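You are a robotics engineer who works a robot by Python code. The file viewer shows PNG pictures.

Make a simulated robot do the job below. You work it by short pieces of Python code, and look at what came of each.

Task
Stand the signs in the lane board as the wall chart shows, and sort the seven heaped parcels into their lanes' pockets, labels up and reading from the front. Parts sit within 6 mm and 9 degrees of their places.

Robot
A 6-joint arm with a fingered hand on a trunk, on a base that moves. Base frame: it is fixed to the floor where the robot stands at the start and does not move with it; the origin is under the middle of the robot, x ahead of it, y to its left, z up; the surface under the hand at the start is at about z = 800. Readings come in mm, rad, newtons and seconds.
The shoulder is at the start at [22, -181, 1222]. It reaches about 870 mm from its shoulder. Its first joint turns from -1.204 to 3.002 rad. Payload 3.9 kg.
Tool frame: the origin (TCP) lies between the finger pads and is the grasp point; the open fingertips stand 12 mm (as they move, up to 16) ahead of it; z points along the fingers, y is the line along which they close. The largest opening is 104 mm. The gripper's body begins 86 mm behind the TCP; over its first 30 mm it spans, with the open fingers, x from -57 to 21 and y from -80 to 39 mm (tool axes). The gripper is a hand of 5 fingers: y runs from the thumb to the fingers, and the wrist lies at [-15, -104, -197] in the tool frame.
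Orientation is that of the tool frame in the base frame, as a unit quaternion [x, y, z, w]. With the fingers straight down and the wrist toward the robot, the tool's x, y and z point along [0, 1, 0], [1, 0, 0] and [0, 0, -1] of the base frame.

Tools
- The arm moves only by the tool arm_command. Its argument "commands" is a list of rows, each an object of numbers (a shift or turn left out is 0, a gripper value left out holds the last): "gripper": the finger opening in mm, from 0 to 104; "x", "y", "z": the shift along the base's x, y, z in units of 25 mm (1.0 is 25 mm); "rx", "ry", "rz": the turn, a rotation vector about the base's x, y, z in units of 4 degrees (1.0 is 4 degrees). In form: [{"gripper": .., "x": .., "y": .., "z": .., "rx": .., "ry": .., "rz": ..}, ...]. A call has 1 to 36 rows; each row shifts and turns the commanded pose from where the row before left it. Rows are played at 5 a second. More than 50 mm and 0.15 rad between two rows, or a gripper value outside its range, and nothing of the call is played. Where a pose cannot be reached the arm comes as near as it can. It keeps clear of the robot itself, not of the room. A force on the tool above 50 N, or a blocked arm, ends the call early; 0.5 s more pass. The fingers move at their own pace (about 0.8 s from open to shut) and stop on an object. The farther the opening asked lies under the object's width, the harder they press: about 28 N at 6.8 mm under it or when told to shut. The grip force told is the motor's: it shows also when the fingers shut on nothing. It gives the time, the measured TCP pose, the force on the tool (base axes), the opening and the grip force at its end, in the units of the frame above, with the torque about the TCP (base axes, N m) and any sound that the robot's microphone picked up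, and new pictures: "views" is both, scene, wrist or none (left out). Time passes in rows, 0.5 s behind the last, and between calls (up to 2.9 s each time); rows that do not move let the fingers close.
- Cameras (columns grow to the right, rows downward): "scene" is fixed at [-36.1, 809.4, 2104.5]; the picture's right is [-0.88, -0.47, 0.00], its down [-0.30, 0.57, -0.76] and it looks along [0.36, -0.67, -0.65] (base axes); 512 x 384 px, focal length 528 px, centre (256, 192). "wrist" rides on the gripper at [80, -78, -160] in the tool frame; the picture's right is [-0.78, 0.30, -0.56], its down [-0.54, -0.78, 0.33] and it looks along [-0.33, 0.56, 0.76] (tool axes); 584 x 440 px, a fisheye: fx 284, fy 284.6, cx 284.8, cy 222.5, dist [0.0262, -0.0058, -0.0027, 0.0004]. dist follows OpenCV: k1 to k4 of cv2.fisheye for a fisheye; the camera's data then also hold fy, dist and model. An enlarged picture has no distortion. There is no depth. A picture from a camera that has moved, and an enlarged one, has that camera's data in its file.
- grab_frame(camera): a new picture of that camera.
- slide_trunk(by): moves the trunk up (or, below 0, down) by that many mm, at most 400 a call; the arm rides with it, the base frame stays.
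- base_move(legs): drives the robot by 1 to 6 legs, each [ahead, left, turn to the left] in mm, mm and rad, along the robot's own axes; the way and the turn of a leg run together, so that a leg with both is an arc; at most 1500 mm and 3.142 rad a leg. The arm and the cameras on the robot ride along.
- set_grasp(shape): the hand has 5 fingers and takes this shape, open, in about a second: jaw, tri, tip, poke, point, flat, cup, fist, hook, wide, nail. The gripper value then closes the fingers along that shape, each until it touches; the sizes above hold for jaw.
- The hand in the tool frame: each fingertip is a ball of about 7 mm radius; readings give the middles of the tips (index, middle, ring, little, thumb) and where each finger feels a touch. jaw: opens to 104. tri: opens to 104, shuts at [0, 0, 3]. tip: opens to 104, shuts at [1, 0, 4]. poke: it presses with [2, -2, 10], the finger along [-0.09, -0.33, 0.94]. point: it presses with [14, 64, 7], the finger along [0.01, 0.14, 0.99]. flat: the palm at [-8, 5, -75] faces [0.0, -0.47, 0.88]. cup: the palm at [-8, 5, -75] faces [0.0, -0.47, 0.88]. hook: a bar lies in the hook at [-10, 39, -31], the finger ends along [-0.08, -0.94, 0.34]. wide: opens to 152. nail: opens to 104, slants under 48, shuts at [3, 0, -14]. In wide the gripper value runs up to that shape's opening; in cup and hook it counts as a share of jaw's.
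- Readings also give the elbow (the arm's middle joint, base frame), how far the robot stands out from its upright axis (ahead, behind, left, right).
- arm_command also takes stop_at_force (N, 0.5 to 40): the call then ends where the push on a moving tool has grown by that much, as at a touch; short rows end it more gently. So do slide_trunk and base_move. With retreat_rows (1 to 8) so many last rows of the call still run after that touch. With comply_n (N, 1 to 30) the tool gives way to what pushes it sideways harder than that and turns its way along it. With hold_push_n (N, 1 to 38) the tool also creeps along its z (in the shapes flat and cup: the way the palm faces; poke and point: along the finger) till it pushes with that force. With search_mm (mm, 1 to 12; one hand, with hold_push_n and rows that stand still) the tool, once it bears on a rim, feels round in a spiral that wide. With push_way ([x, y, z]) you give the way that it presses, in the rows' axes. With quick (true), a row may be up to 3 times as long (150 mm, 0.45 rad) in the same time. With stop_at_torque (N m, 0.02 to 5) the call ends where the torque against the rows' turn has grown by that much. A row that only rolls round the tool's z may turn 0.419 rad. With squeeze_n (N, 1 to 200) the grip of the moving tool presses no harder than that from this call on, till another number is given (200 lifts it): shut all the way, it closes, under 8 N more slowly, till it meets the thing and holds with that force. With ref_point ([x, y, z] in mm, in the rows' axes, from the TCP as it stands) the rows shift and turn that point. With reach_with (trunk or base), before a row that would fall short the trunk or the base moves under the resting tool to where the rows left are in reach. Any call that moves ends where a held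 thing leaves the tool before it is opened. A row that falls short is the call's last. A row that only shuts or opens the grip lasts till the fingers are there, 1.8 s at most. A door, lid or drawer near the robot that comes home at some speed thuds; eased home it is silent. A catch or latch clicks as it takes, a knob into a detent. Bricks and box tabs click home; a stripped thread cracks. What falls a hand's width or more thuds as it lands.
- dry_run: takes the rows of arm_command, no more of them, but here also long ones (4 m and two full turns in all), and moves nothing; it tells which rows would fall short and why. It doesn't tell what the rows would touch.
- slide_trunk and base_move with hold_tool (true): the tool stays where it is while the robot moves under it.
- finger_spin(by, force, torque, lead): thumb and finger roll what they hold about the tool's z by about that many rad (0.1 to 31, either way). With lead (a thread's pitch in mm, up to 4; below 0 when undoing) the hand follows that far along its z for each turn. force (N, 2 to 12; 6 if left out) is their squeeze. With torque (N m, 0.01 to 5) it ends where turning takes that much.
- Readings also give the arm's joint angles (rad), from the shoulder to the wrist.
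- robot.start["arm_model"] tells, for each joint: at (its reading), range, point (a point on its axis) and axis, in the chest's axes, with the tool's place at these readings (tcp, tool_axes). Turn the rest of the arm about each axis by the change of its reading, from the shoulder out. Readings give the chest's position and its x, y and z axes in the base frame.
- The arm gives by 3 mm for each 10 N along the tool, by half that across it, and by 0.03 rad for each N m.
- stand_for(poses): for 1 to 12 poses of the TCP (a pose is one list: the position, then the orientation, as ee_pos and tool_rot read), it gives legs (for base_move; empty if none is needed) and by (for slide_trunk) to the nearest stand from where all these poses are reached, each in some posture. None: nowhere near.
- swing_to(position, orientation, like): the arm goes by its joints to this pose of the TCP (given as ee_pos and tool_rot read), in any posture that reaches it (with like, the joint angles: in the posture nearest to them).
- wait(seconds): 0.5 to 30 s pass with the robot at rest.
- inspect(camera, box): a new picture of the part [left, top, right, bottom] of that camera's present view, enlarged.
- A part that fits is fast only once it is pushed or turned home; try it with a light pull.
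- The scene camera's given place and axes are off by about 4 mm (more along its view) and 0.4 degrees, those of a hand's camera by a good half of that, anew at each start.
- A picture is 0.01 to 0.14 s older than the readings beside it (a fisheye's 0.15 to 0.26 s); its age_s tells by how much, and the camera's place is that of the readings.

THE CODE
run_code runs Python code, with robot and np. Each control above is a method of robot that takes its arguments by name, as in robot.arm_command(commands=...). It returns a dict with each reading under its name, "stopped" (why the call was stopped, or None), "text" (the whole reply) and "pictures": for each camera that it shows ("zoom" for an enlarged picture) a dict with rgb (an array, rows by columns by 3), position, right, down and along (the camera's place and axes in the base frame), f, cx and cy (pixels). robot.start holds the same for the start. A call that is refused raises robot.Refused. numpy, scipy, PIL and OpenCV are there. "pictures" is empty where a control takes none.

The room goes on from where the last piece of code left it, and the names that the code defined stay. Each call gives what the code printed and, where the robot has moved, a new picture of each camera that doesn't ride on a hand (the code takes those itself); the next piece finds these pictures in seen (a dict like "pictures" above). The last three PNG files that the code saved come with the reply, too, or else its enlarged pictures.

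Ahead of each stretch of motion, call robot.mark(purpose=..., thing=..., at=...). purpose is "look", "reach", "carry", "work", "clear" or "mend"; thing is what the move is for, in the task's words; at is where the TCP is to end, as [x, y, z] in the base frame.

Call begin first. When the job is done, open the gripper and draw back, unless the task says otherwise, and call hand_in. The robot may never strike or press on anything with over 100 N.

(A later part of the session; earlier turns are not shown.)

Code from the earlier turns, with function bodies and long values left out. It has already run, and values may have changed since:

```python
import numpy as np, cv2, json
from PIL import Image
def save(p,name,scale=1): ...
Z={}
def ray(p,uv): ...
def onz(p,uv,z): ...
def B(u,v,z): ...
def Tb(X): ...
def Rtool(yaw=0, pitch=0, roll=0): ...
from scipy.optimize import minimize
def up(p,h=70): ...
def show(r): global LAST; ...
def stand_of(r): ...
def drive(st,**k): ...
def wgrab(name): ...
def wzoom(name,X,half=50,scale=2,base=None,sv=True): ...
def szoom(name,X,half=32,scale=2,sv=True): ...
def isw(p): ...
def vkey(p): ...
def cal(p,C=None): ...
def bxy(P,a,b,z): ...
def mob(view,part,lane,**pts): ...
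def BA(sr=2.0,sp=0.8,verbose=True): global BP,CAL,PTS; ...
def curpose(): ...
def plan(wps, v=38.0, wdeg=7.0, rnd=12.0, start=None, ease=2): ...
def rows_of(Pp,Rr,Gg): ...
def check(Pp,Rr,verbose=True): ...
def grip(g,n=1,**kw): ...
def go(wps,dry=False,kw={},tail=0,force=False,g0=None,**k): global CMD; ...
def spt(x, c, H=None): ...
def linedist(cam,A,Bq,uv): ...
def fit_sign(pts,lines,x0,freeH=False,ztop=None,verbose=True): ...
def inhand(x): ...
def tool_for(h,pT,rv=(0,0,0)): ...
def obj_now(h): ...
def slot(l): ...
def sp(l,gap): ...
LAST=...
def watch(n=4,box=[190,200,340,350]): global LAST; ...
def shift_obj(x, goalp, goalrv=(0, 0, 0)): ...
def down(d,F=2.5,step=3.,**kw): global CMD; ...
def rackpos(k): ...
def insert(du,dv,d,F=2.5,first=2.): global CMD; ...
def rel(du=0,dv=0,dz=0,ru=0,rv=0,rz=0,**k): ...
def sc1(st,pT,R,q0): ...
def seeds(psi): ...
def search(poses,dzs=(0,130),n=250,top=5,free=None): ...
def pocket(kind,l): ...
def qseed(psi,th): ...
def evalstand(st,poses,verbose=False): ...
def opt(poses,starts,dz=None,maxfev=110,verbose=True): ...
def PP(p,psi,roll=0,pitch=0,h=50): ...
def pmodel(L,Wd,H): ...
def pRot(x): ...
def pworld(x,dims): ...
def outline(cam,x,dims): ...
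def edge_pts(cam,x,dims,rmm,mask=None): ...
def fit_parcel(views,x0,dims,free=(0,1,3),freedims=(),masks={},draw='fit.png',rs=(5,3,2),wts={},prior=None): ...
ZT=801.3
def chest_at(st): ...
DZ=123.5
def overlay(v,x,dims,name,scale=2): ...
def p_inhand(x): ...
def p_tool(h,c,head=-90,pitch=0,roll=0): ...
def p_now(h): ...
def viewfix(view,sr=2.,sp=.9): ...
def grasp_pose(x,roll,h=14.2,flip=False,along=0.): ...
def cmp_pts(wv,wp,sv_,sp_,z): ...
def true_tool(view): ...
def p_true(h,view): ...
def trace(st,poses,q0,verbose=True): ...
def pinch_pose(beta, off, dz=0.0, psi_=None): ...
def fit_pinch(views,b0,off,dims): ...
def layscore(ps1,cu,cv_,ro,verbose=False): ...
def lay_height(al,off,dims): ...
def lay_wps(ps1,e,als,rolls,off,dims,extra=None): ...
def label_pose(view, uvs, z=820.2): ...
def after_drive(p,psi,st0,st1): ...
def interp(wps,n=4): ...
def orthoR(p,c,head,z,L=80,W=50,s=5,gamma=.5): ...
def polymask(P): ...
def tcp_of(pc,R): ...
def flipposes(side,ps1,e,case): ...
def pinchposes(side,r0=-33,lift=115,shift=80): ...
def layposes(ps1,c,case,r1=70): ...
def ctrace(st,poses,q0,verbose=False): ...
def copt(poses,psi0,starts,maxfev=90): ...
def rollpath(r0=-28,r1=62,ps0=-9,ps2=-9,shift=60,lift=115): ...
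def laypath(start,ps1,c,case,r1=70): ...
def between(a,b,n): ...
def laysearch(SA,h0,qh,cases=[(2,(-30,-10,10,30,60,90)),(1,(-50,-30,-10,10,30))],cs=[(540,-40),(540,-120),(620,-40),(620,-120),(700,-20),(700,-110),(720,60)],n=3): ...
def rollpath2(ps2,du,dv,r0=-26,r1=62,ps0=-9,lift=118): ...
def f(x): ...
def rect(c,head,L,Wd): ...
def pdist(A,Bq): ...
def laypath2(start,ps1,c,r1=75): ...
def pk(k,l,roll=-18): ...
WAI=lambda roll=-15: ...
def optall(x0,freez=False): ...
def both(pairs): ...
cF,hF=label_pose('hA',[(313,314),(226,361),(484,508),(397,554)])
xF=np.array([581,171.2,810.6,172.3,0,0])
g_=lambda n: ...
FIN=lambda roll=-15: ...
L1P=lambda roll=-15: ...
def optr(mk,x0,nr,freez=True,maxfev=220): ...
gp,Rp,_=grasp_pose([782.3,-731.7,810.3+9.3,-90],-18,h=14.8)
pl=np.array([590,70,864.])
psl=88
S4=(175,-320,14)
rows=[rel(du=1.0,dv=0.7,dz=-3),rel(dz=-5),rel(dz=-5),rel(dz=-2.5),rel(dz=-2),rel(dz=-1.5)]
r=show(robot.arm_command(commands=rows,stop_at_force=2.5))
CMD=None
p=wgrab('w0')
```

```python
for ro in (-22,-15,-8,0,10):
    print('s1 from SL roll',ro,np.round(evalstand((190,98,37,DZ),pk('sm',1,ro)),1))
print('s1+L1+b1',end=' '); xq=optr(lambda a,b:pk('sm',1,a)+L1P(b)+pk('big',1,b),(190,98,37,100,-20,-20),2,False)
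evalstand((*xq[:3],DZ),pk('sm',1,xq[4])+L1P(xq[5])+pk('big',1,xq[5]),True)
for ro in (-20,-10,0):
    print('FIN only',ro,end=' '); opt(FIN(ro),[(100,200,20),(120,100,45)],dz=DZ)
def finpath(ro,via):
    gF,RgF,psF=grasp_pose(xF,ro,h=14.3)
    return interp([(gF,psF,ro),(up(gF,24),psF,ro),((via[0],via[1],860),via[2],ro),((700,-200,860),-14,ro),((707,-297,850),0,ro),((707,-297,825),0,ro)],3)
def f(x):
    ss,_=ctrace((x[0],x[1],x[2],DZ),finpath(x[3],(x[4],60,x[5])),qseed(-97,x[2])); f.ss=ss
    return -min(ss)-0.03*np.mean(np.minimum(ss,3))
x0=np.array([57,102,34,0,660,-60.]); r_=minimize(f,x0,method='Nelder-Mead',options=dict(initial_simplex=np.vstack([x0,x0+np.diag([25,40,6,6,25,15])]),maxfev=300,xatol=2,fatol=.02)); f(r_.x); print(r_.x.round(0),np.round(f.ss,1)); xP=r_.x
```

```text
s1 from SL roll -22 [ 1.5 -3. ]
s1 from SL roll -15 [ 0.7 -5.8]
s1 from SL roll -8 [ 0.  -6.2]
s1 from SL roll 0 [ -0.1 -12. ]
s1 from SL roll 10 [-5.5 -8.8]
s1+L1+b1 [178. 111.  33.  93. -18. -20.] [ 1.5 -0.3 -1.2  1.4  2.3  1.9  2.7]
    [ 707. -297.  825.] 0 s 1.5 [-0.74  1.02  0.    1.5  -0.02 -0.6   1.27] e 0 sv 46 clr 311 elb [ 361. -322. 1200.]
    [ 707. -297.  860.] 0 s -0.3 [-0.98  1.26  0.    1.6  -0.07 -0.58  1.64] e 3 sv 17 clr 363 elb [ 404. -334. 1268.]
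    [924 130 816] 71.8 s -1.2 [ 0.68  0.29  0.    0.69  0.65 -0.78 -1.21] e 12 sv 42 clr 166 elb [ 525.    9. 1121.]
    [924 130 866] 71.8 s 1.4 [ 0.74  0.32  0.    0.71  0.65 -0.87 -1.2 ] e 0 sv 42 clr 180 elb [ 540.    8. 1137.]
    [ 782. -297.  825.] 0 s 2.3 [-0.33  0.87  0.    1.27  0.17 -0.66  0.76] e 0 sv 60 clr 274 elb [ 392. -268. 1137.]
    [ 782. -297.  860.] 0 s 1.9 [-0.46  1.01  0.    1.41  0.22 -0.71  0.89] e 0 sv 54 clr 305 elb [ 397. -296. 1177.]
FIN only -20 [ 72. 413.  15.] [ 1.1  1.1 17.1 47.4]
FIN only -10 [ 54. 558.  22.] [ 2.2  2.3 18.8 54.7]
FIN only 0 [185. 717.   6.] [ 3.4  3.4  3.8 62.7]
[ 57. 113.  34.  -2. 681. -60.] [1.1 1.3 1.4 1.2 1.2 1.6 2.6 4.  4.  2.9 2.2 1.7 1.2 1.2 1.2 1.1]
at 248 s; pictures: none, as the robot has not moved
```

```python
SF=(57,113,34); ro=-2
gF,RgF,psF=grasp_pose(xF,ro,h=14.3); st0=np.array(stand_of(LAST)); pc0,Rc0=curpose()
ph,psh=after_drive(up(gF,46),psF,np.array(SF),st0); print(ph,psh)
wp=[(pc0,0,-18),(up(pc0,32),0,-18),((765,-675,866),-35,-12),((742,-585,866),-80,-4),(ph,psh,ro)]
ss,_=ctrace((*st0[:3],DZ),interp(wp,3),LAST['joint angles'],True)
```

```text
[ 685.55 -454.5   861.6 ] -118.08152144786342
[ 785. -734.  826.] s 2.8 [ 0.33  0.46  0.    1.    0.09 -0.75  0.07] e 0 sv 74 clr 174 elb [ 385. -613. 1078.] wr [ 681. -687. 1018.]
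[ 785. -734.  836.] s 3.0 [ 0.32  0.47  0.    1.05  0.1  -0.79  0.07] e 0 sv 77 clr 176 elb [ 382. -617. 1078.] wr [ 681. -687. 1028.]
[ 785. -734.  847.] s 3.2 [ 0.31  0.49  0.    1.09  0.11 -0.82  0.07] e 0 sv 80 clr 179 elb [ 379. -621. 1079.] wr [ 681. -687. 1039.]
[ 785. -734.  858.] s 3.3 [ 0.3   0.5   0.    1.13  0.12 -0.86  0.08] e 0 sv 83 clr 182 elb [ 377. -626. 1080.] wr [ 681. -687. 1050.]
[ 779. -714.  860.] s 3.4 [ 0.31  0.44  0.    1.16 -0.05 -0.97  0.34] e 0 sv 91 clr 166 elb [ 378. -607. 1072.] wr [ 684. -654. 1054.]
[ 772. -695.  863.] s 3.5 [ 0.33  0.38  0.    1.17 -0.18 -1.08  0.57] e 0 sv 94 clr 150 elb [ 381. -588. 1067.] wr [ 689. -623. 1058.]
[ 765. -675.  866.] s 3.5 [ 0.35  0.32  0.    1.17 -0.29 -1.2   0.78] e 0 sv 94 clr 135 elb [ 387. -568. 1064.] wr [ 694. -593. 1062.]
[ 757. -645.  866.] s 3.3 [ 0.4   0.24  0.    1.13 -0.41 -1.34  1.04] e 0 sv 93 clr 116 elb [ 395. -539. 1064.] wr [ 703. -554. 1063.]
[ 750. -615.  866.] s 3.1 [ 0.45  0.17  0.    1.08 -0.5  -1.47  1.3 ] e 0 sv 90 clr 102 elb [ 405. -512. 1067.] wr [ 713. -517. 1064.]
[ 742. -585.  866.] s 2.7 [ 0.5   0.1   0.    1.01 -0.56 -1.59  1.57] e 0 sv 85 clr 92 elb [ 415. -487. 1074.] wr [ 723. -482. 1064.]
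[ 723. -541.  865.] s 1.7 [ 0.53  0.01  0.    0.96 -0.6  -1.72  1.8 ] e 0 sv 81 clr 78 elb [ 418. -457. 1079.] wr [ 725. -437. 1062.]
[ 704. -498.  863.] s 1.2 [ 0.57 -0.07  0.    0.9  -0.59 -1.84  2.05] e 0 sv 75 clr 70 elb [ 422. -429. 1087.] wr [ 726. -396. 1061.]
[ 686. -454.  862.] s 0.5 [ 0.61 -0.13  0.    0.83 -0.54 -1.94  2.32] e 0 sv 68 clr 67 elb [ 426. -405. 1098.] wr [ 728. -358. 1059.]
at 248 s; pictures: none, as the robot has not moved
```

```python
ph2=np.array([694,-462,861.])
robot.mark(purpose='clear',thing='WAITING big parcel',at=list(map(float,B(*up(pc0,32)))))
r=grip(61,2)
robot.mark(purpose='reach',thing='FINISH small parcel',at=list(map(float,B(*gF))))
r=go([(wp[1][0],Rc0,None,22),(wp[2][0],Rtool(-35,0,-12)),(wp[3][0],Rtool(-80,0,-4)),(ph2,Rtool(psh,0,ro),52)])
if r and not r['stopped']:
    r=drive(SF); CMD=None
p=wgrab('w0'); wzoom('w1',B(581,171,815),100,base=p)
szoom('s2',B(770,-700,825),36)
szoom('s1',B(581,171,835),40)
```

```text
t 250.2 stop: None | T [ 783.6 -732.5  826.1] ZYX [  0.3   0.3 -18. ] F [0.6 0.4 0.4] M [ 0.02 -0.02  0.02] w 61.0 gf 0.1 q [ 0.31  0.46  0.    1.05  0.07 -0.78  0.08]
    mean force : [0.07, 0.12, 0.09]
    joints allow a turn about the tool's z of : [1.222, -0.873]
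[[8.7, 35.9, 3.5], [-8.7, 37.4, 4.1], [-25.4, -6.7, -54.9], [-36.7, -8.0, -62.5], [-0.7, -39.4, 3.3]]
rows 20 margin 0.08 sv 65 err 0.2 elbow z 1059 q [ 0.64 -0.12  0.    0.8  -0.54 -1.93  2.32]
t 254.7 stop: None | T [ 694.2 -462.   863.8] ZYX [-118.4   -0.3   -2. ] F [-0.4  0.3  0.2] M [-0.04 -0.01 -0.02] w 51.9 gf 0.1 q [ 0.64 -0.13  0.    0.81 -0.54 -1.94  2.32]
    joints allow a turn about the tool's z of : [0.698, -0.698]
t 257.9 stop: None | T [586.7 175.5 862.4] ZYX [-96.7  -0.4  -2. ] F [-0.4 -0.3  0.8] M [-0.    0.01  0.  ] w 51.9 gf 0.1 q [ 0.64 -0.13  0.    0.81 -0.54 -1.94  2.32]
stand [ 55.3 113.6  35.  123.6] want (57, 113, 34)
at 258 s; pictures: scene, w1.png, s2.png, s1.png
```

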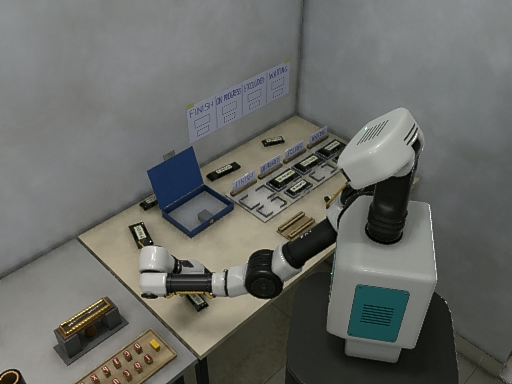

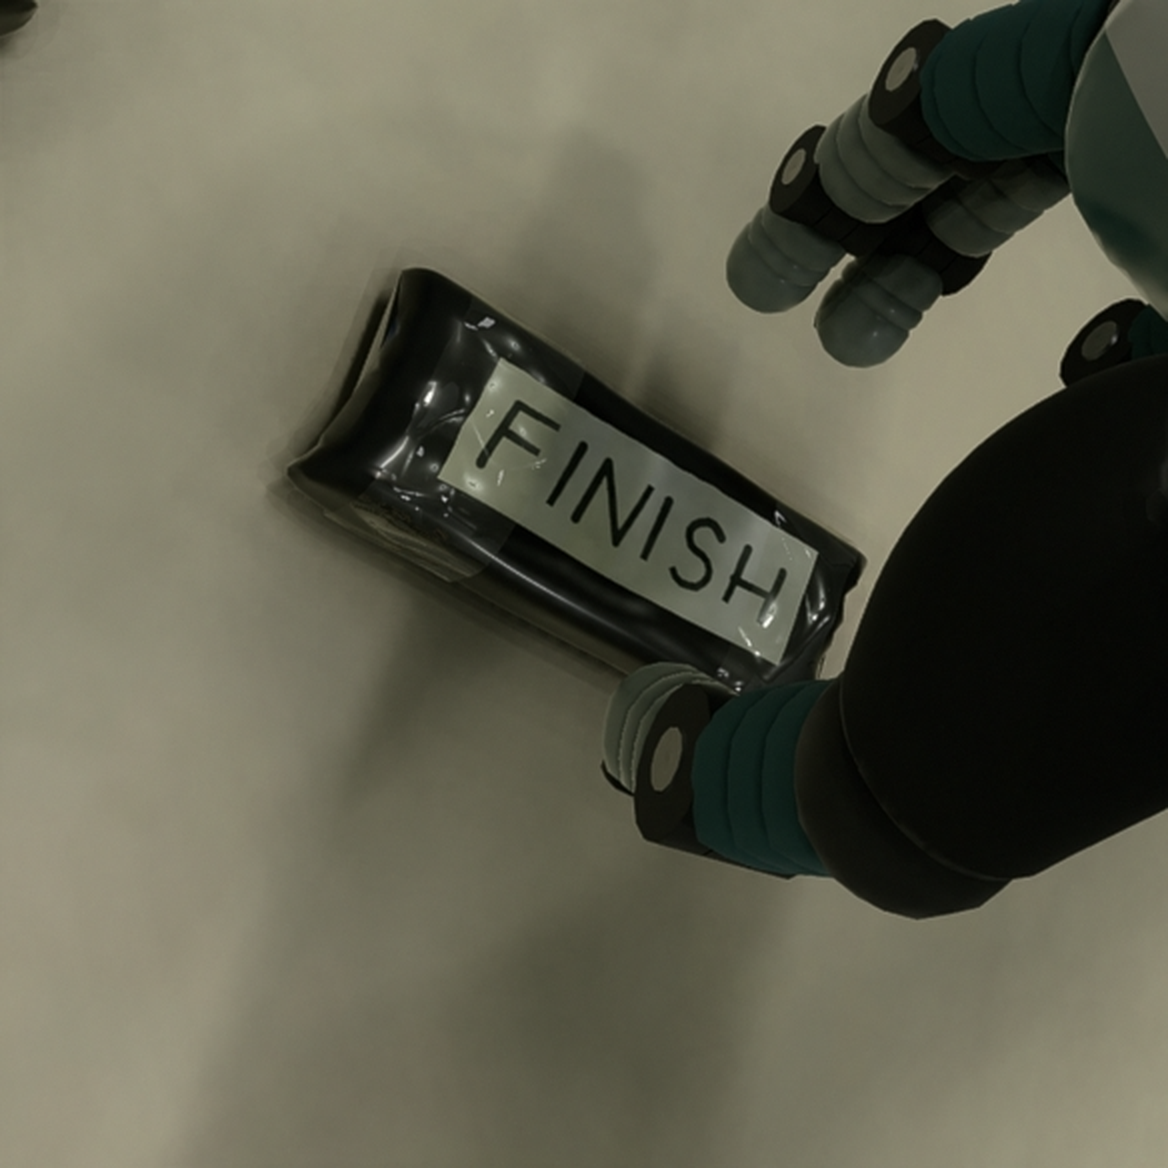

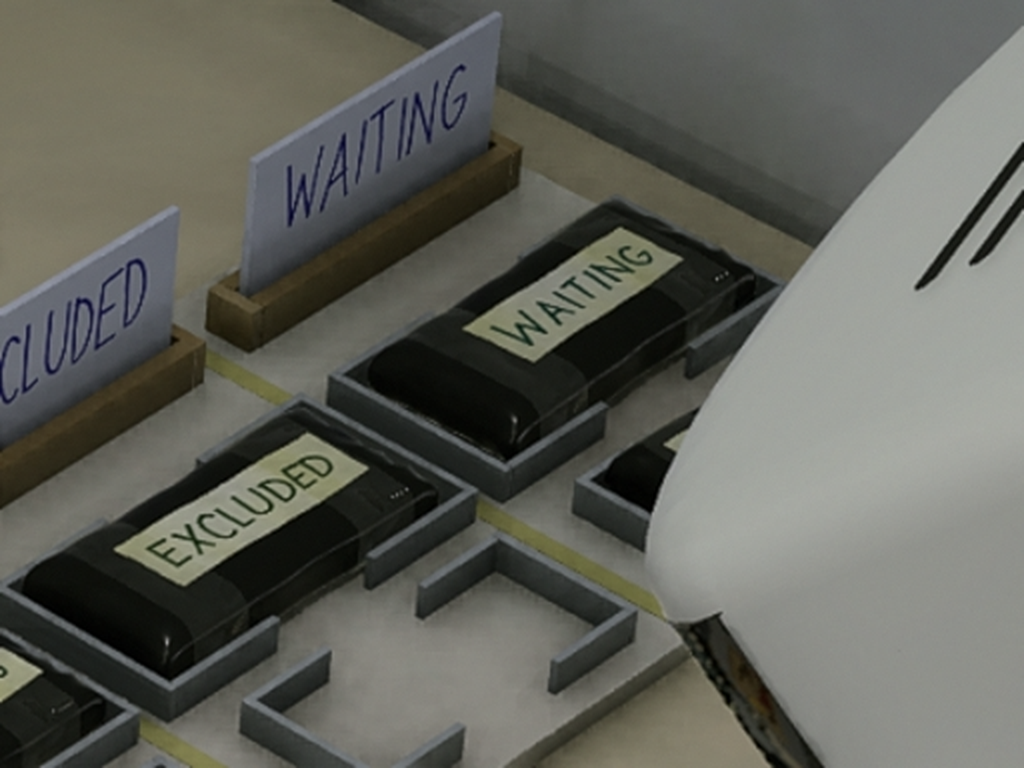

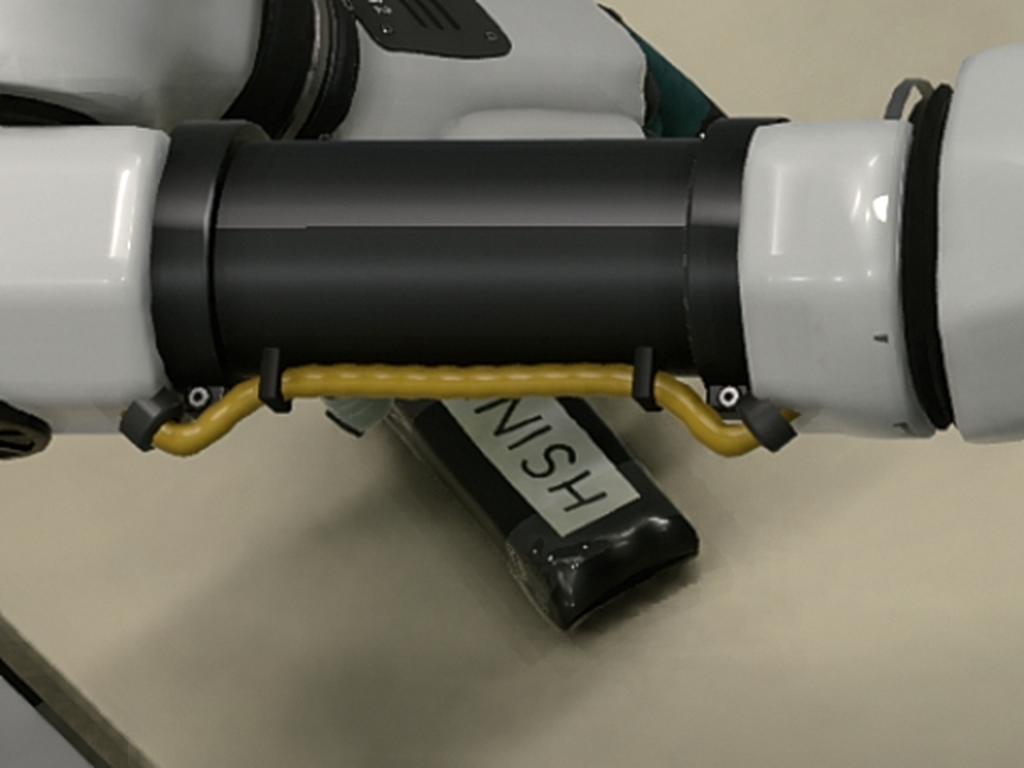

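```python
label_pose('s2',[(463,328),(532,362),(620,226),(684,260)],z=829.2)
cw,hw=label_pose('w1',[(500,359),(438,478),(819,551),(778,665)])
label_pose('w1',[(404,270),(287,472),(866,560),(805,712)],z=811.5)
print(cF,hF)
st=stand_of(LAST)
ss,_=ctrace((*st[:3],DZ),[curpose()]+finpath(ro,(681,60,-60)),LAST['joint angles'],True)
```

```text
s2 label centre [ 784.8 -740.   829.2] heading -89.1 len 72.9
w1 label centre [583.2 171.8 820.2] heading 173.9 len 66.4
w1 label centre [584.7 169.8 811.5] heading 175.0 len 99.4
[580.71 171.13 820.2 ] 173.85851573704574
[587. 175. 862.] s 0.6 [ 0.64 -0.12  0.    0.79 -0.53 -1.93  2.32] e 0 sv 65 clr 75 elb [ 326.  131. 1102.] wr [ 591.  282. 1059.]
[581. 170. 816.] s 1.3 [ 0.65 -0.11  0.    0.63 -0.49 -1.79  2.41] e 0 sv 49 clr 79 elb [ 331.  130. 1105.] wr [ 587.  275. 1013.]
[581. 170. 824.] s 1.5 [ 0.64 -0.11  0.    0.67 -0.5  -1.82  2.39] e 0 sv 53 clr 77 elb [ 328.  128. 1102.] wr [ 587.  275. 1021.]
[581. 170. 832.] s 1.3 [ 0.63 -0.11  0.    0.72 -0.5  -1.85  2.38] e 0 sv 57 clr 74 elb [ 326.  127. 1100.] wr [ 587.  275. 1029.]
[581. 170. 840.] s 1.1 [ 0.62 -0.11  0.    0.76 -0.51 -1.88  2.36] e 0 sv 61 clr 72 elb [ 324.  126. 1098.] wr [ 587.  275. 1037.]
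[614. 133. 846.] s 1.3 [ 0.56 -0.04  0.    0.87 -0.57 -1.8   2.09] e 0 sv 72 clr 72 elb [ 325.  100. 1084.] wr [ 597.  237. 1044.]
[648.  97. 853.] s 1.8 [ 0.51  0.04  0.    0.97 -0.58 -1.69  1.84] e 0 sv 81 clr 79 elb [ 328.   69. 1073.] wr [ 608.  194. 1051.]
[681.  60. 860.] s 2.9 [ 0.46  0.13  0.    1.05 -0.52 -1.56  1.6 ] e 0 sv 88 clr 95 elb [ 335.   35. 1068.] wr [ 622.  146. 1058.]
[687. -27. 860.] s 4.0 [ 0.23  0.34  0.    1.31 -0.3  -1.43  1.34] e 0 sv 99 clr 133 elb [ 315.  -59. 1052.] wr [ 607.   41. 1058.]
[ 694. -113.  860.] s 3.9 [ 0.01  0.61  0.    1.43  0.01 -1.21  1.18] e 0 sv 93 clr 210 elb [ 303. -164. 1077.] wr [ 599.  -69. 1058.]
[ 700. -200.  860.] s 2.7 [-0.22  0.89  0.    1.4   0.34 -0.84  1.02] e 0 sv 68 clr 278 elb [ 302. -248. 1139.] wr [ 597. -183. 1058.]
[ 702. -232.  857.] s 2.1 [-0.28  0.96  0.    1.33  0.46 -0.69  0.9 ] e 0 sv 56 clr 293 elb [ 304. -263. 1157.] wr [ 598. -223. 1054.]
[ 705. -265.  853.] s 1.5 [-0.3   1.    0.    1.24  0.63 -0.57  0.71] e 0 sv 45 clr 303 elb [ 309. -270. 1170.] wr [ 600. -264. 1051.]
[ 707. -297.  850.] s 1.0 [-0.28  1.04  0.    1.13  0.89 -0.49  0.4 ] e 0 sv 36 clr 310 elb [ 317. -271. 1178.] wr [ 602. -305. 1048.]
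[ 707. -297.  842.] s 1.1 [-0.24  1.01  0.    1.1   0.89 -0.49  0.35] e 0 sv 36 clr 304 elb [ 318. -264. 1169.] wr [ 602. -305. 1039.]
[ 707. -297.  833.] s 1.0 [-0.2   0.98  0.    1.06  0.9  -0.49  0.3 ] e 0 sv 36 clr 298 elb [ 320. -257. 1162.] wr [ 602. -305. 1031.]
[ 707. -297.  825.] s 1.0 [-0.17  0.95  0.    1.02  0.9  -0.49  0.26] e 0 sv 35 clr 292 elb [ 322. -250. 1155.] wr [ 602. -305. 1023.]
at 258 s; pictures: none, as the robot has not moved
```

```python
xF2=np.array([583.6,171.4,810.6,173.3,0,0]); gF,RgF,psF=grasp_pose(xF2,ro,h=14.6); print(gF,psF)
r=go([(up(gF,22),RgF,None,30),(gF,RgF,None,20)],kw=dict(stop_at_force=3))
if r and not r['stopped']: r=grip(20,2,squeeze_n=9)
p=wgrab('w0'); wzoom('w1',B(581,171,815),100,base=p)
szoom('s1',B(581,171,825),40)
```

```text
[583.31 170.43 815.9 ] -96.69999999999999
rows 4 margin 0.08 sv 48 err 0.2 elbow z 9999 q [ 0.66 -0.11  0.    0.61 -0.5  -1.78  2.4 ]
t 260.2 stop: None | T [581.4 170.7 815.1] ZYX [-96.7  -0.   -1.9] F [ 0.5 -0.  -0.3] M [-0.   -0.02 -0.01] w 51.9 gf 0.0 q [ 0.64 -0.12  0.    0.65 -0.51 -1.8   2.4 ]
    joints allow a turn about the tool's z of : [0.349, -1.396]
t 261.7 stop: None | T [581.4 170.7 815.2] ZYX [-96.7  -0.   -1.9] F [-0.2  0.4 -1. ] M [-0.03  0.01  0.02] w 33.3 gf 9.4 q [ 0.64 -0.12  0.    0.65 -0.51 -1.8   2.4 ]
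    mean force : [-0.01, 0.02, 0.19]
    touch : [[9.8, 18.2, 4.6], [-8.2, 18.3, 3.8], None, None, [-0.1, -18.5, 3.0]]
    joints allow a turn about the tool's z of : [0.349, -1.396]
[[8.5, 22.9, 4.0], [-8.0, 23.3, 4.9], [-24.1, -6.8, -61.4], [-35.9, -7.1, -67.4], [-0.4, -24.7, 3.1]]
at 262 s; pictures: scene, w1.png, s1.png
```

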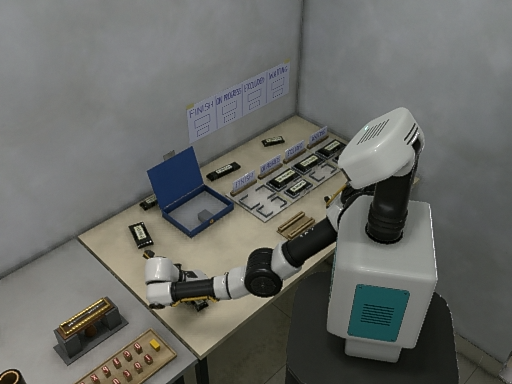

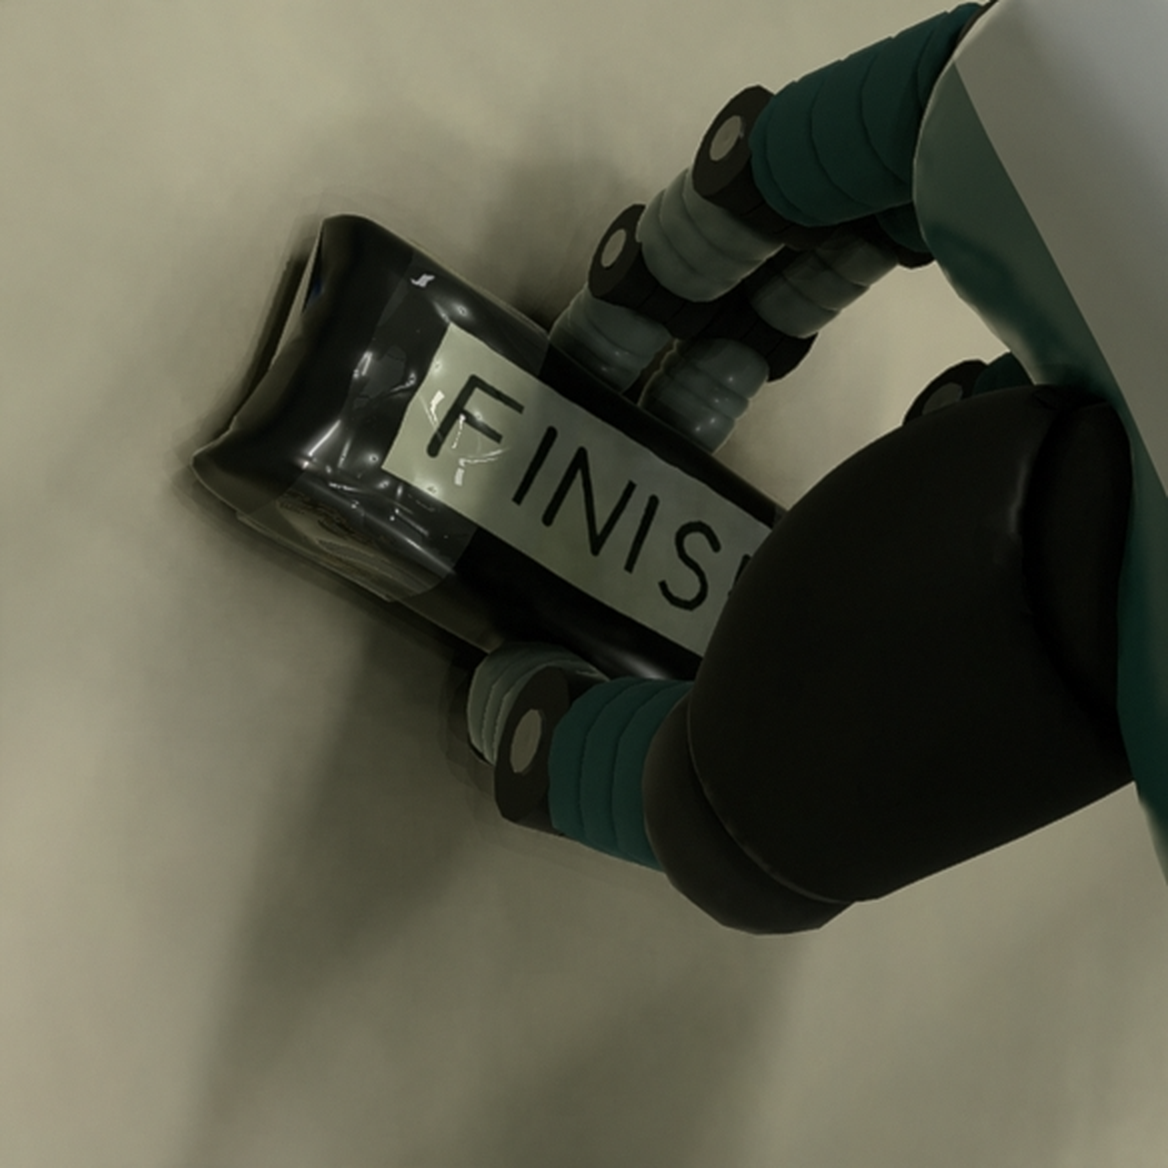

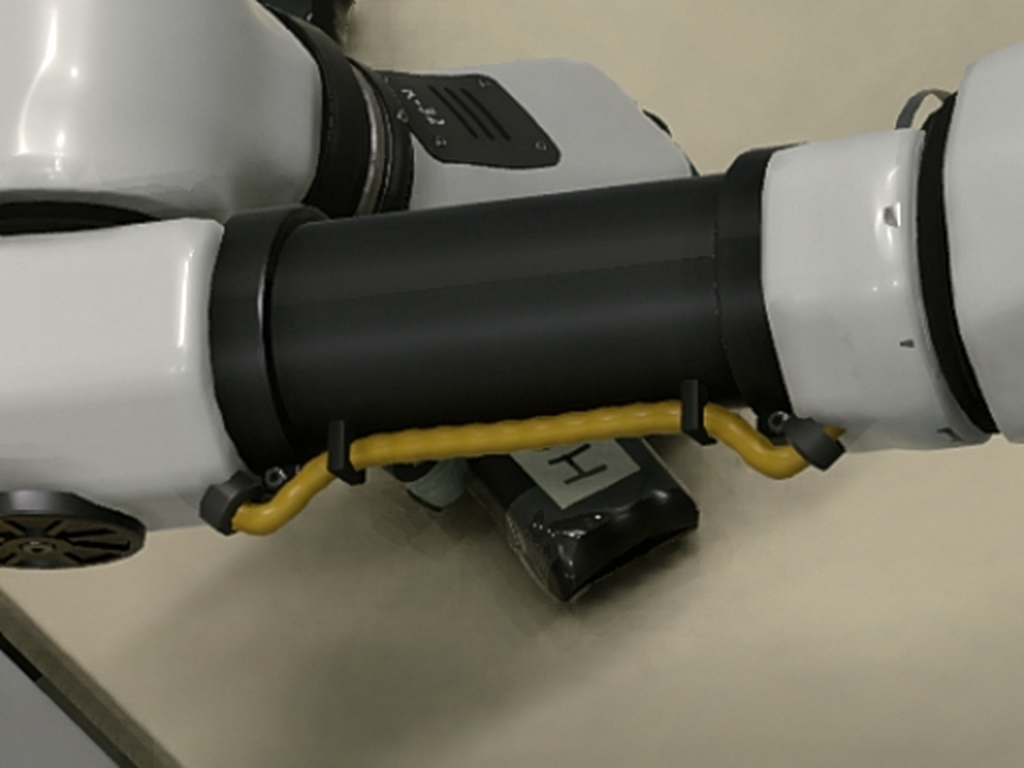

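```python
gp,Rp,_=grasp_pose([707.3,-297.5,810.3+9.3,-90],ro,h=14.4); print(gp)
robot.mark(purpose='carry',thing='FINISH small parcel',at=list(map(float,B(*gp))))
r=go([(up(gF,24),RgF,None,25),((681,60,860),Rtool(-60,0,ro)),((700,-200,860),Rtool(-12,0,ro)),((gp[0],gp[1]+6,852),Rp),(up(gp,16),Rp,None,20)],tail=1)
p=wgrab('w0'); wzoom('w1',B(707,-297,820),110,base=p)
szoom('s1',B(707,-297,825),32)
```

```text
[ 708.3  -297.67  824.7 ]
rows 18 margin 0.15 sv 36 err 0.2 elbow z 9999 q [-0.23  1.    0.    1.1   0.89 -0.49  0.35]
t 266.5 stop: None | T [ 706.7 -298.6  839.9] ZYX [-0.1  0.  -1.8] F [-0.5 -0.1  0.1] M [-0.02  0.02 -0.03] w 31.8 gf 9.3 q [-0.27  1.02  0.    1.13  0.86 -0.48  0.41]
    touch : [[8.9, 18.2, 4.1], [-8.5, 17.6, 4.0], None, None, [-0.3, -20.1, 4.2]]
    joints allow a turn about the tool's z of : [1.571, 0.0]
at 266 s; pictures: scene, w1.png, s1.png
```

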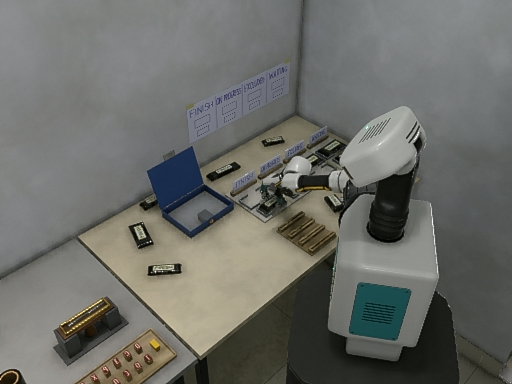

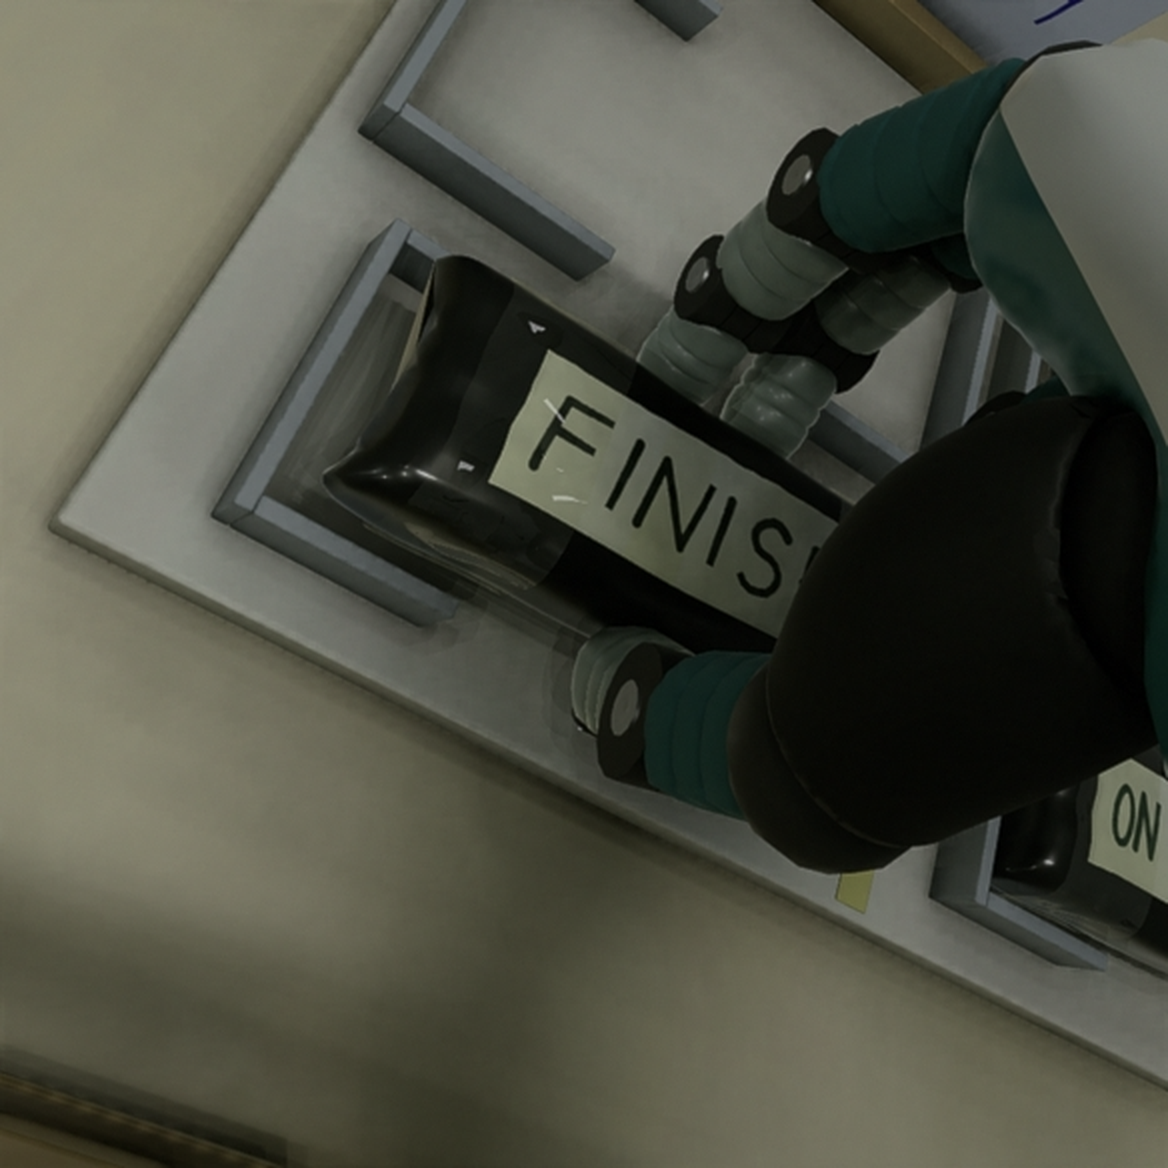

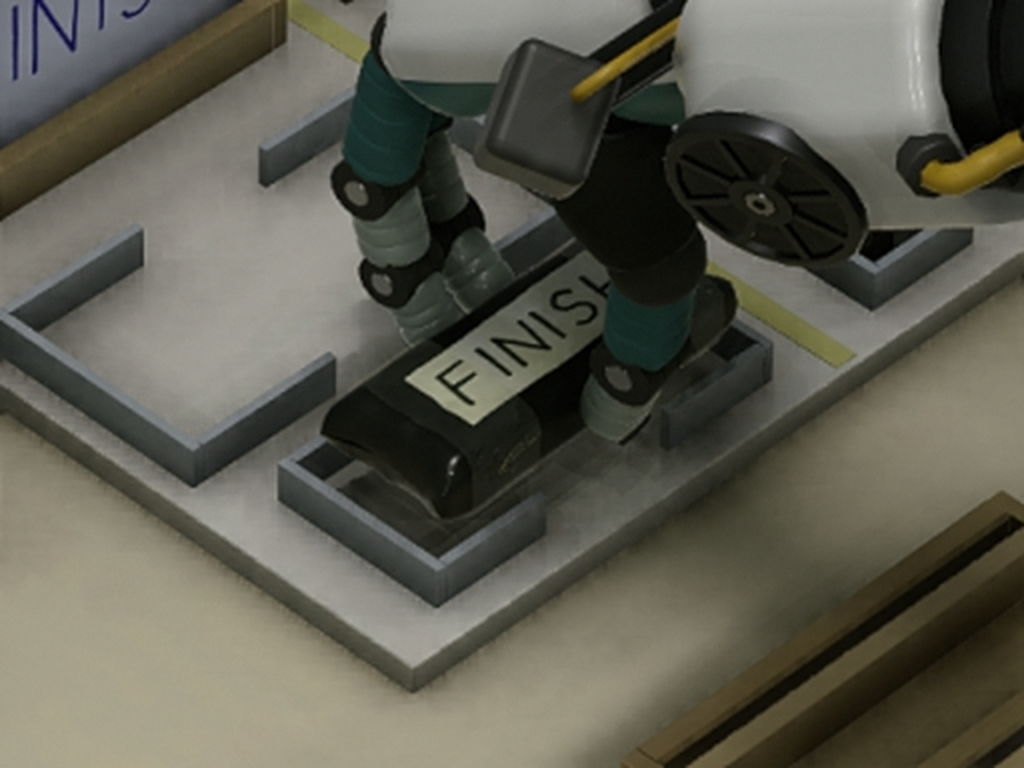

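```python
both([('lab top',(404,379),(548,350),845.2),('lab bot',(473,425),(489,483),845.2),('pk near',(439,571),(229,522),820.8),('pk far',(278,464),(396,219),820.8),('end far',(320,432),(437,260),836.5),('end near',(442,515),(323,478),836.5)])
print([Tb(onz(cal(Z['w1']),np.array(uv)/2,845.2)).round(1) for uv in [(548,350),(838,522),(489,483),(777,638)]])
print('pocket corners should be',707.3-25.4,707.3+25.4,-297.5+55)
```

```text
lab top [ 713.6 -263.9  844.5] [0.6 0.6] | scene [ 713.8 -263.3  845.2] wrist [ 712.5 -263.9  845.2]
lab bot [ 691.7 -263.7  845. ] [0.6 0.6] | scene [ 692.  -263.3  845.2] wrist [ 691.1 -264.   845.2]
pk near [ 677.7 -239.9  825.1] [1.2 1.2] | scene [ 681.9 -242.7  820.8] wrist [ 677.9 -241.3  820.8]
pk far [ 730.1 -240.1  823.2] [0.4 0.4] | scene [ 732.5 -242.   820.8] wrist [ 731.1 -240.6  820.8]
end far [ 722.5 -246.4  833.5] [0.8 0.8] | scene [ 721.2 -244.1  836.5] wrist [ 719.9 -246.   836.5]
end near [ 685.3 -247.   832.7] [0.1 0.1] | scene [ 682.6 -244.   836.5] wrist [ 683.9 -246.3  836.5]
[array([ 712.5, -263.9,  845.2]), array([ 714.9, -319.3,  845.2]), array([ 691.1, -264. ,  845.2]), array([ 693. , -314.2,  845.2])]
pocket corners should be 681.9 732.6999999999999 -242.5
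at 266 s; pictures: none, as the robot has not moved
```

```python
rows=[rel(du=2.3,dv=-0.6,dz=-2,rz=-1),rel(dz=-4),rel(dz=-5),rel(dz=-3.5),rel(dz=-2),rel(dz=-1.5),rel(dz=-1)]
r=show(robot.arm_command(commands=rows,stop_at_force=2.5)); CMD=None
p=wgrab('w0'); wzoom('w1',B(707,-297,820),110,base=p)
szoom('s1',B(707,-297,825),32)
```

```text
t 268.4 stop: stopped in row 7: the force on the tool changed by as much as was asked; the commanded pose now lies on the row's line, as far along as the tool got | T [ 709.6 -297.9  824.5] ZYX [-1.2 -0.  -1.6] F [-0.2 -0.7  1.1] M [-0.02 -0.02 -0.04] w 32.7 gf 9.2 q [-0.18  0.96  0.    1.05  0.85 -0.5   0.34]
    touch : [[8.8, 18.8, 3.7], [-8.9, 17.9, 4.0], None, None, [0.1, -19.9, 3.7]]
    joints allow a turn about the tool's z of : [1.396, 0.0]
    stopped in row 7 : the force on the tool changed by as much as was asked; the commanded pose now lies on the row's line, as far along as the tool got
at 268 s; pictures: scene, w1.png, s1.png
```

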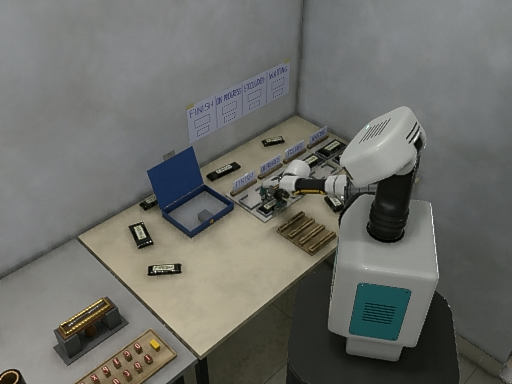

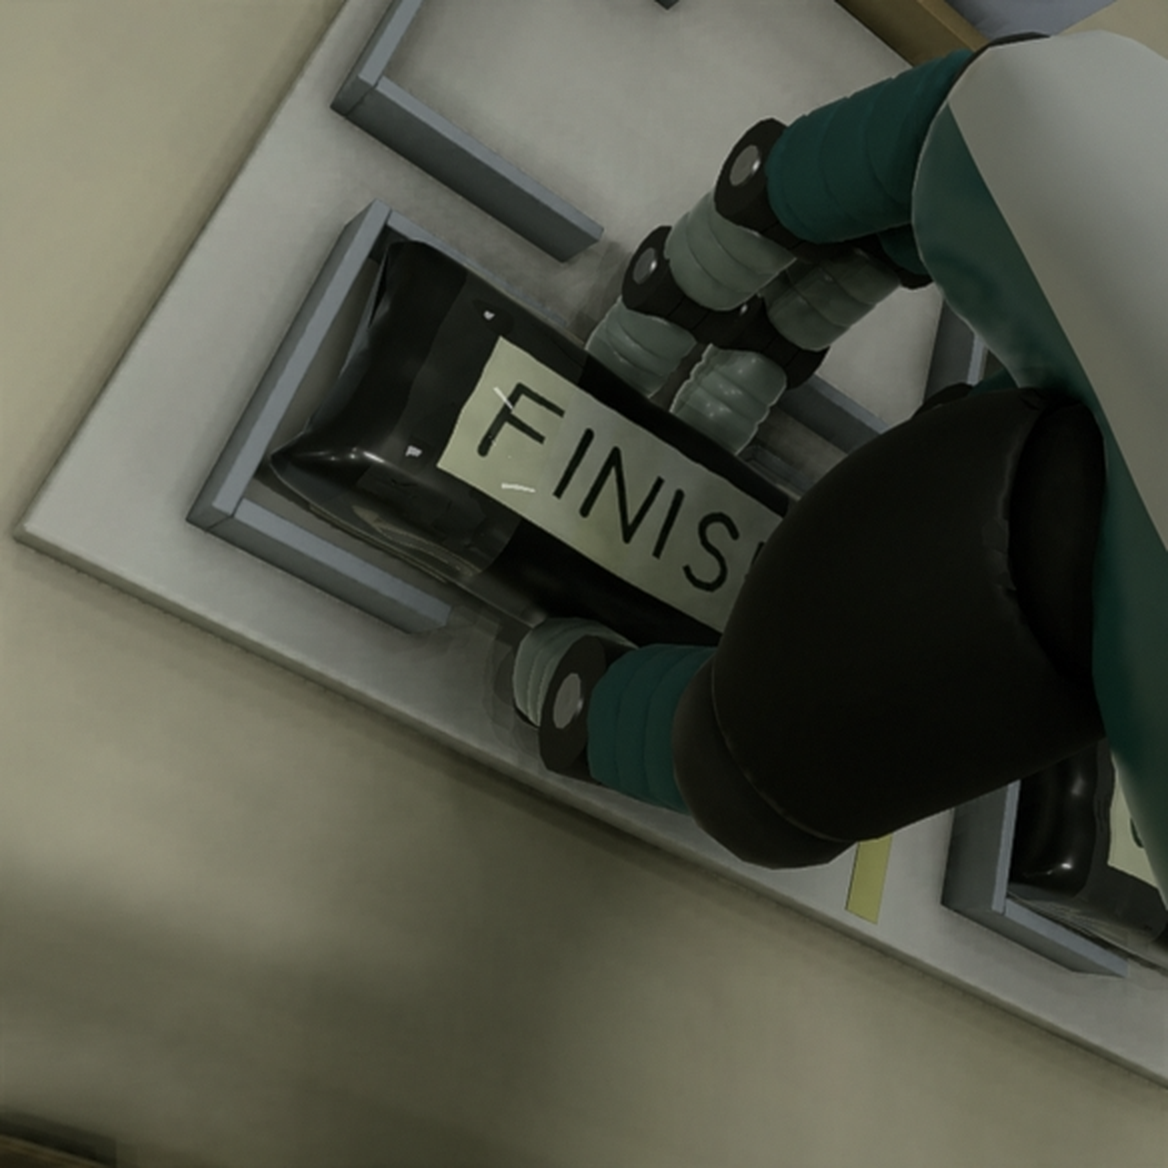

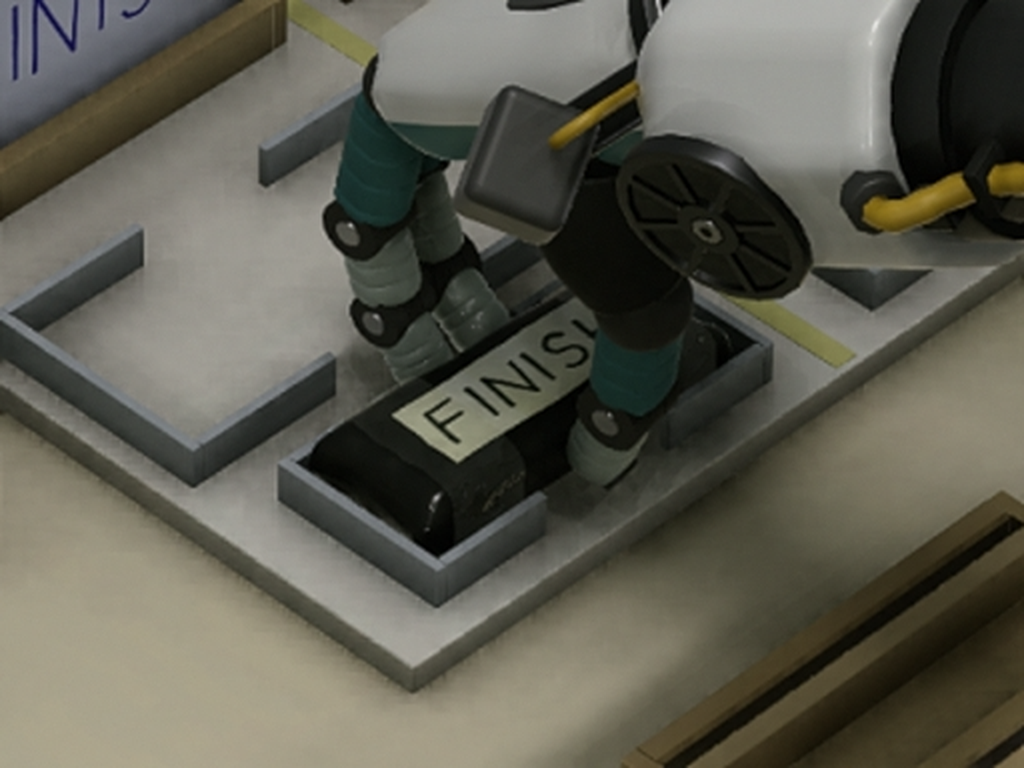

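```python
q=robot.inspect(camera='scene',box=[160,300,272,384])['pictures']['zoom']; Z['leg']=q; Image.fromarray(cv2.resize((255*(np.asarray(q['rgb'])/255.)**.5).astype(np.uint8),None,fx=2,fy=2,interpolation=cv2.INTER_CUBIC)).save('leg.png')
q=robot.inspect(camera='scene',box=[115,140,251,242])['pictures']['zoom']; Z['box']=q; save(q,'box.png',2)
print(LAST['stands out'])
```

```text
[351.0, 320.0, 284.0, 774.0]
at 268 s; pictures: leg.png, box.png
```

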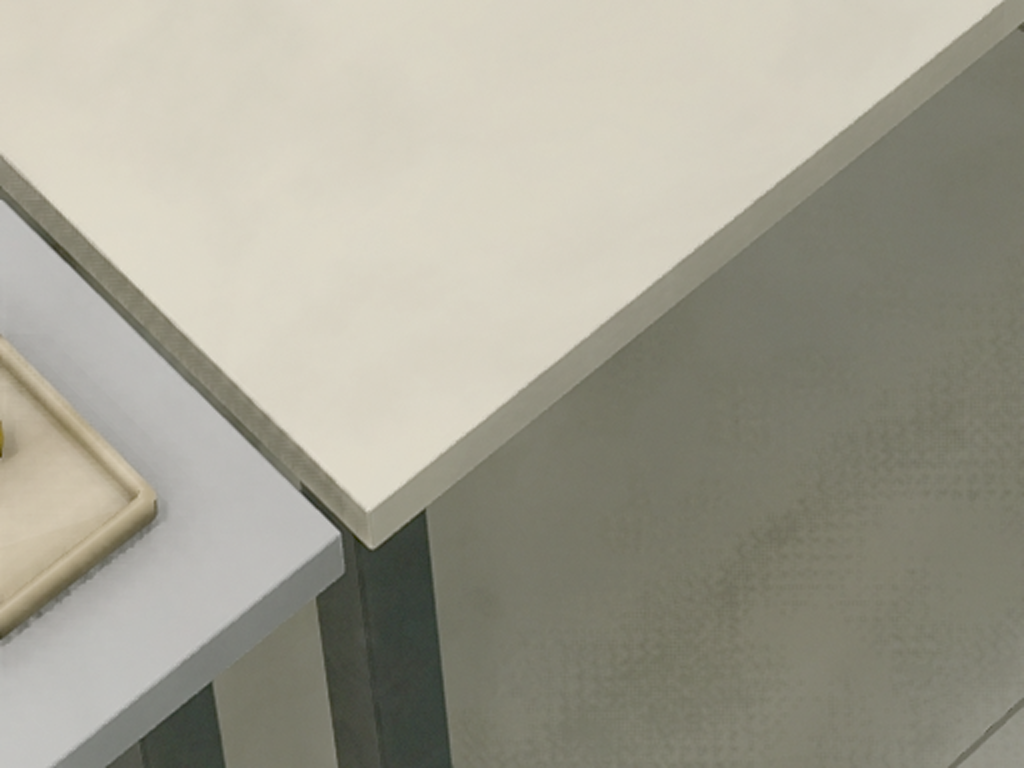

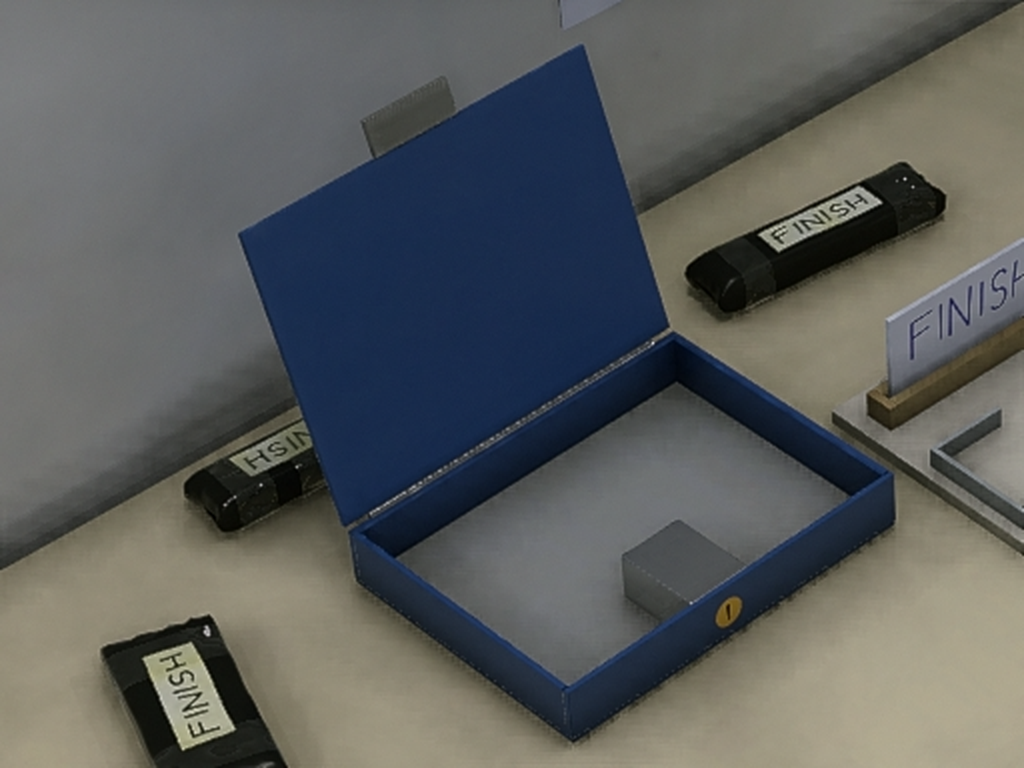

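```python
cam=cal(Z['leg']); print('corner',Tb(onz(cam,np.array([368,512])/2,ZT)))
def at_u(cam,uv,u):
    o,d=ray(cam,np.array(uv)/2); o=Tb(o); d=Tb(d); return o+d*(u-o[0])/d[0]
for u in (430,440,450): print(u,at_u(cam,(385,768),u).round(0),at_u(cam,(452,768),u).round(0))
cam=cal(Z['box'])
for uv in [(573,740),(896,525),(357,583)]: print(Tb(onz(cam,np.array(uv)/2,ZT)).round(0))
c0=Tb(onz(cam,np.array([573,740])/2,ZT)); print('rim',at_u(cam,(567,688),c0[0]).round(0))
def at_v(cam,uv,v):
    o,d=ray(cam,np.array(uv)/2); o=Tb(o); d=Tb(d); return o+d*(v-o[1])/d[1]
vb=Tb(onz(cam,np.array([357,583])/2,ZT))[1]; print('lid top left',at_v(cam,(239,233),vb).round(0),'hinge',at_v(cam,(345,526),vb).round(0))
```

```text
corner [421.15 285.2  801.3 ]
430 [430. 284. 641.] [430. 258. 609.]
440 [440. 277. 621.] [440. 251. 588.]
450 [450. 271. 600.] [450. 243. 566.]
[798.  10. 801.]
[ 803. -196.  801.]
[953.  17. 801.]
rim [798.  11. 835.]
lid top left [1009.   17.  983.] hinge [956.  17. 836.]
at 268 s; pictures: none, as the robot has not moved
```

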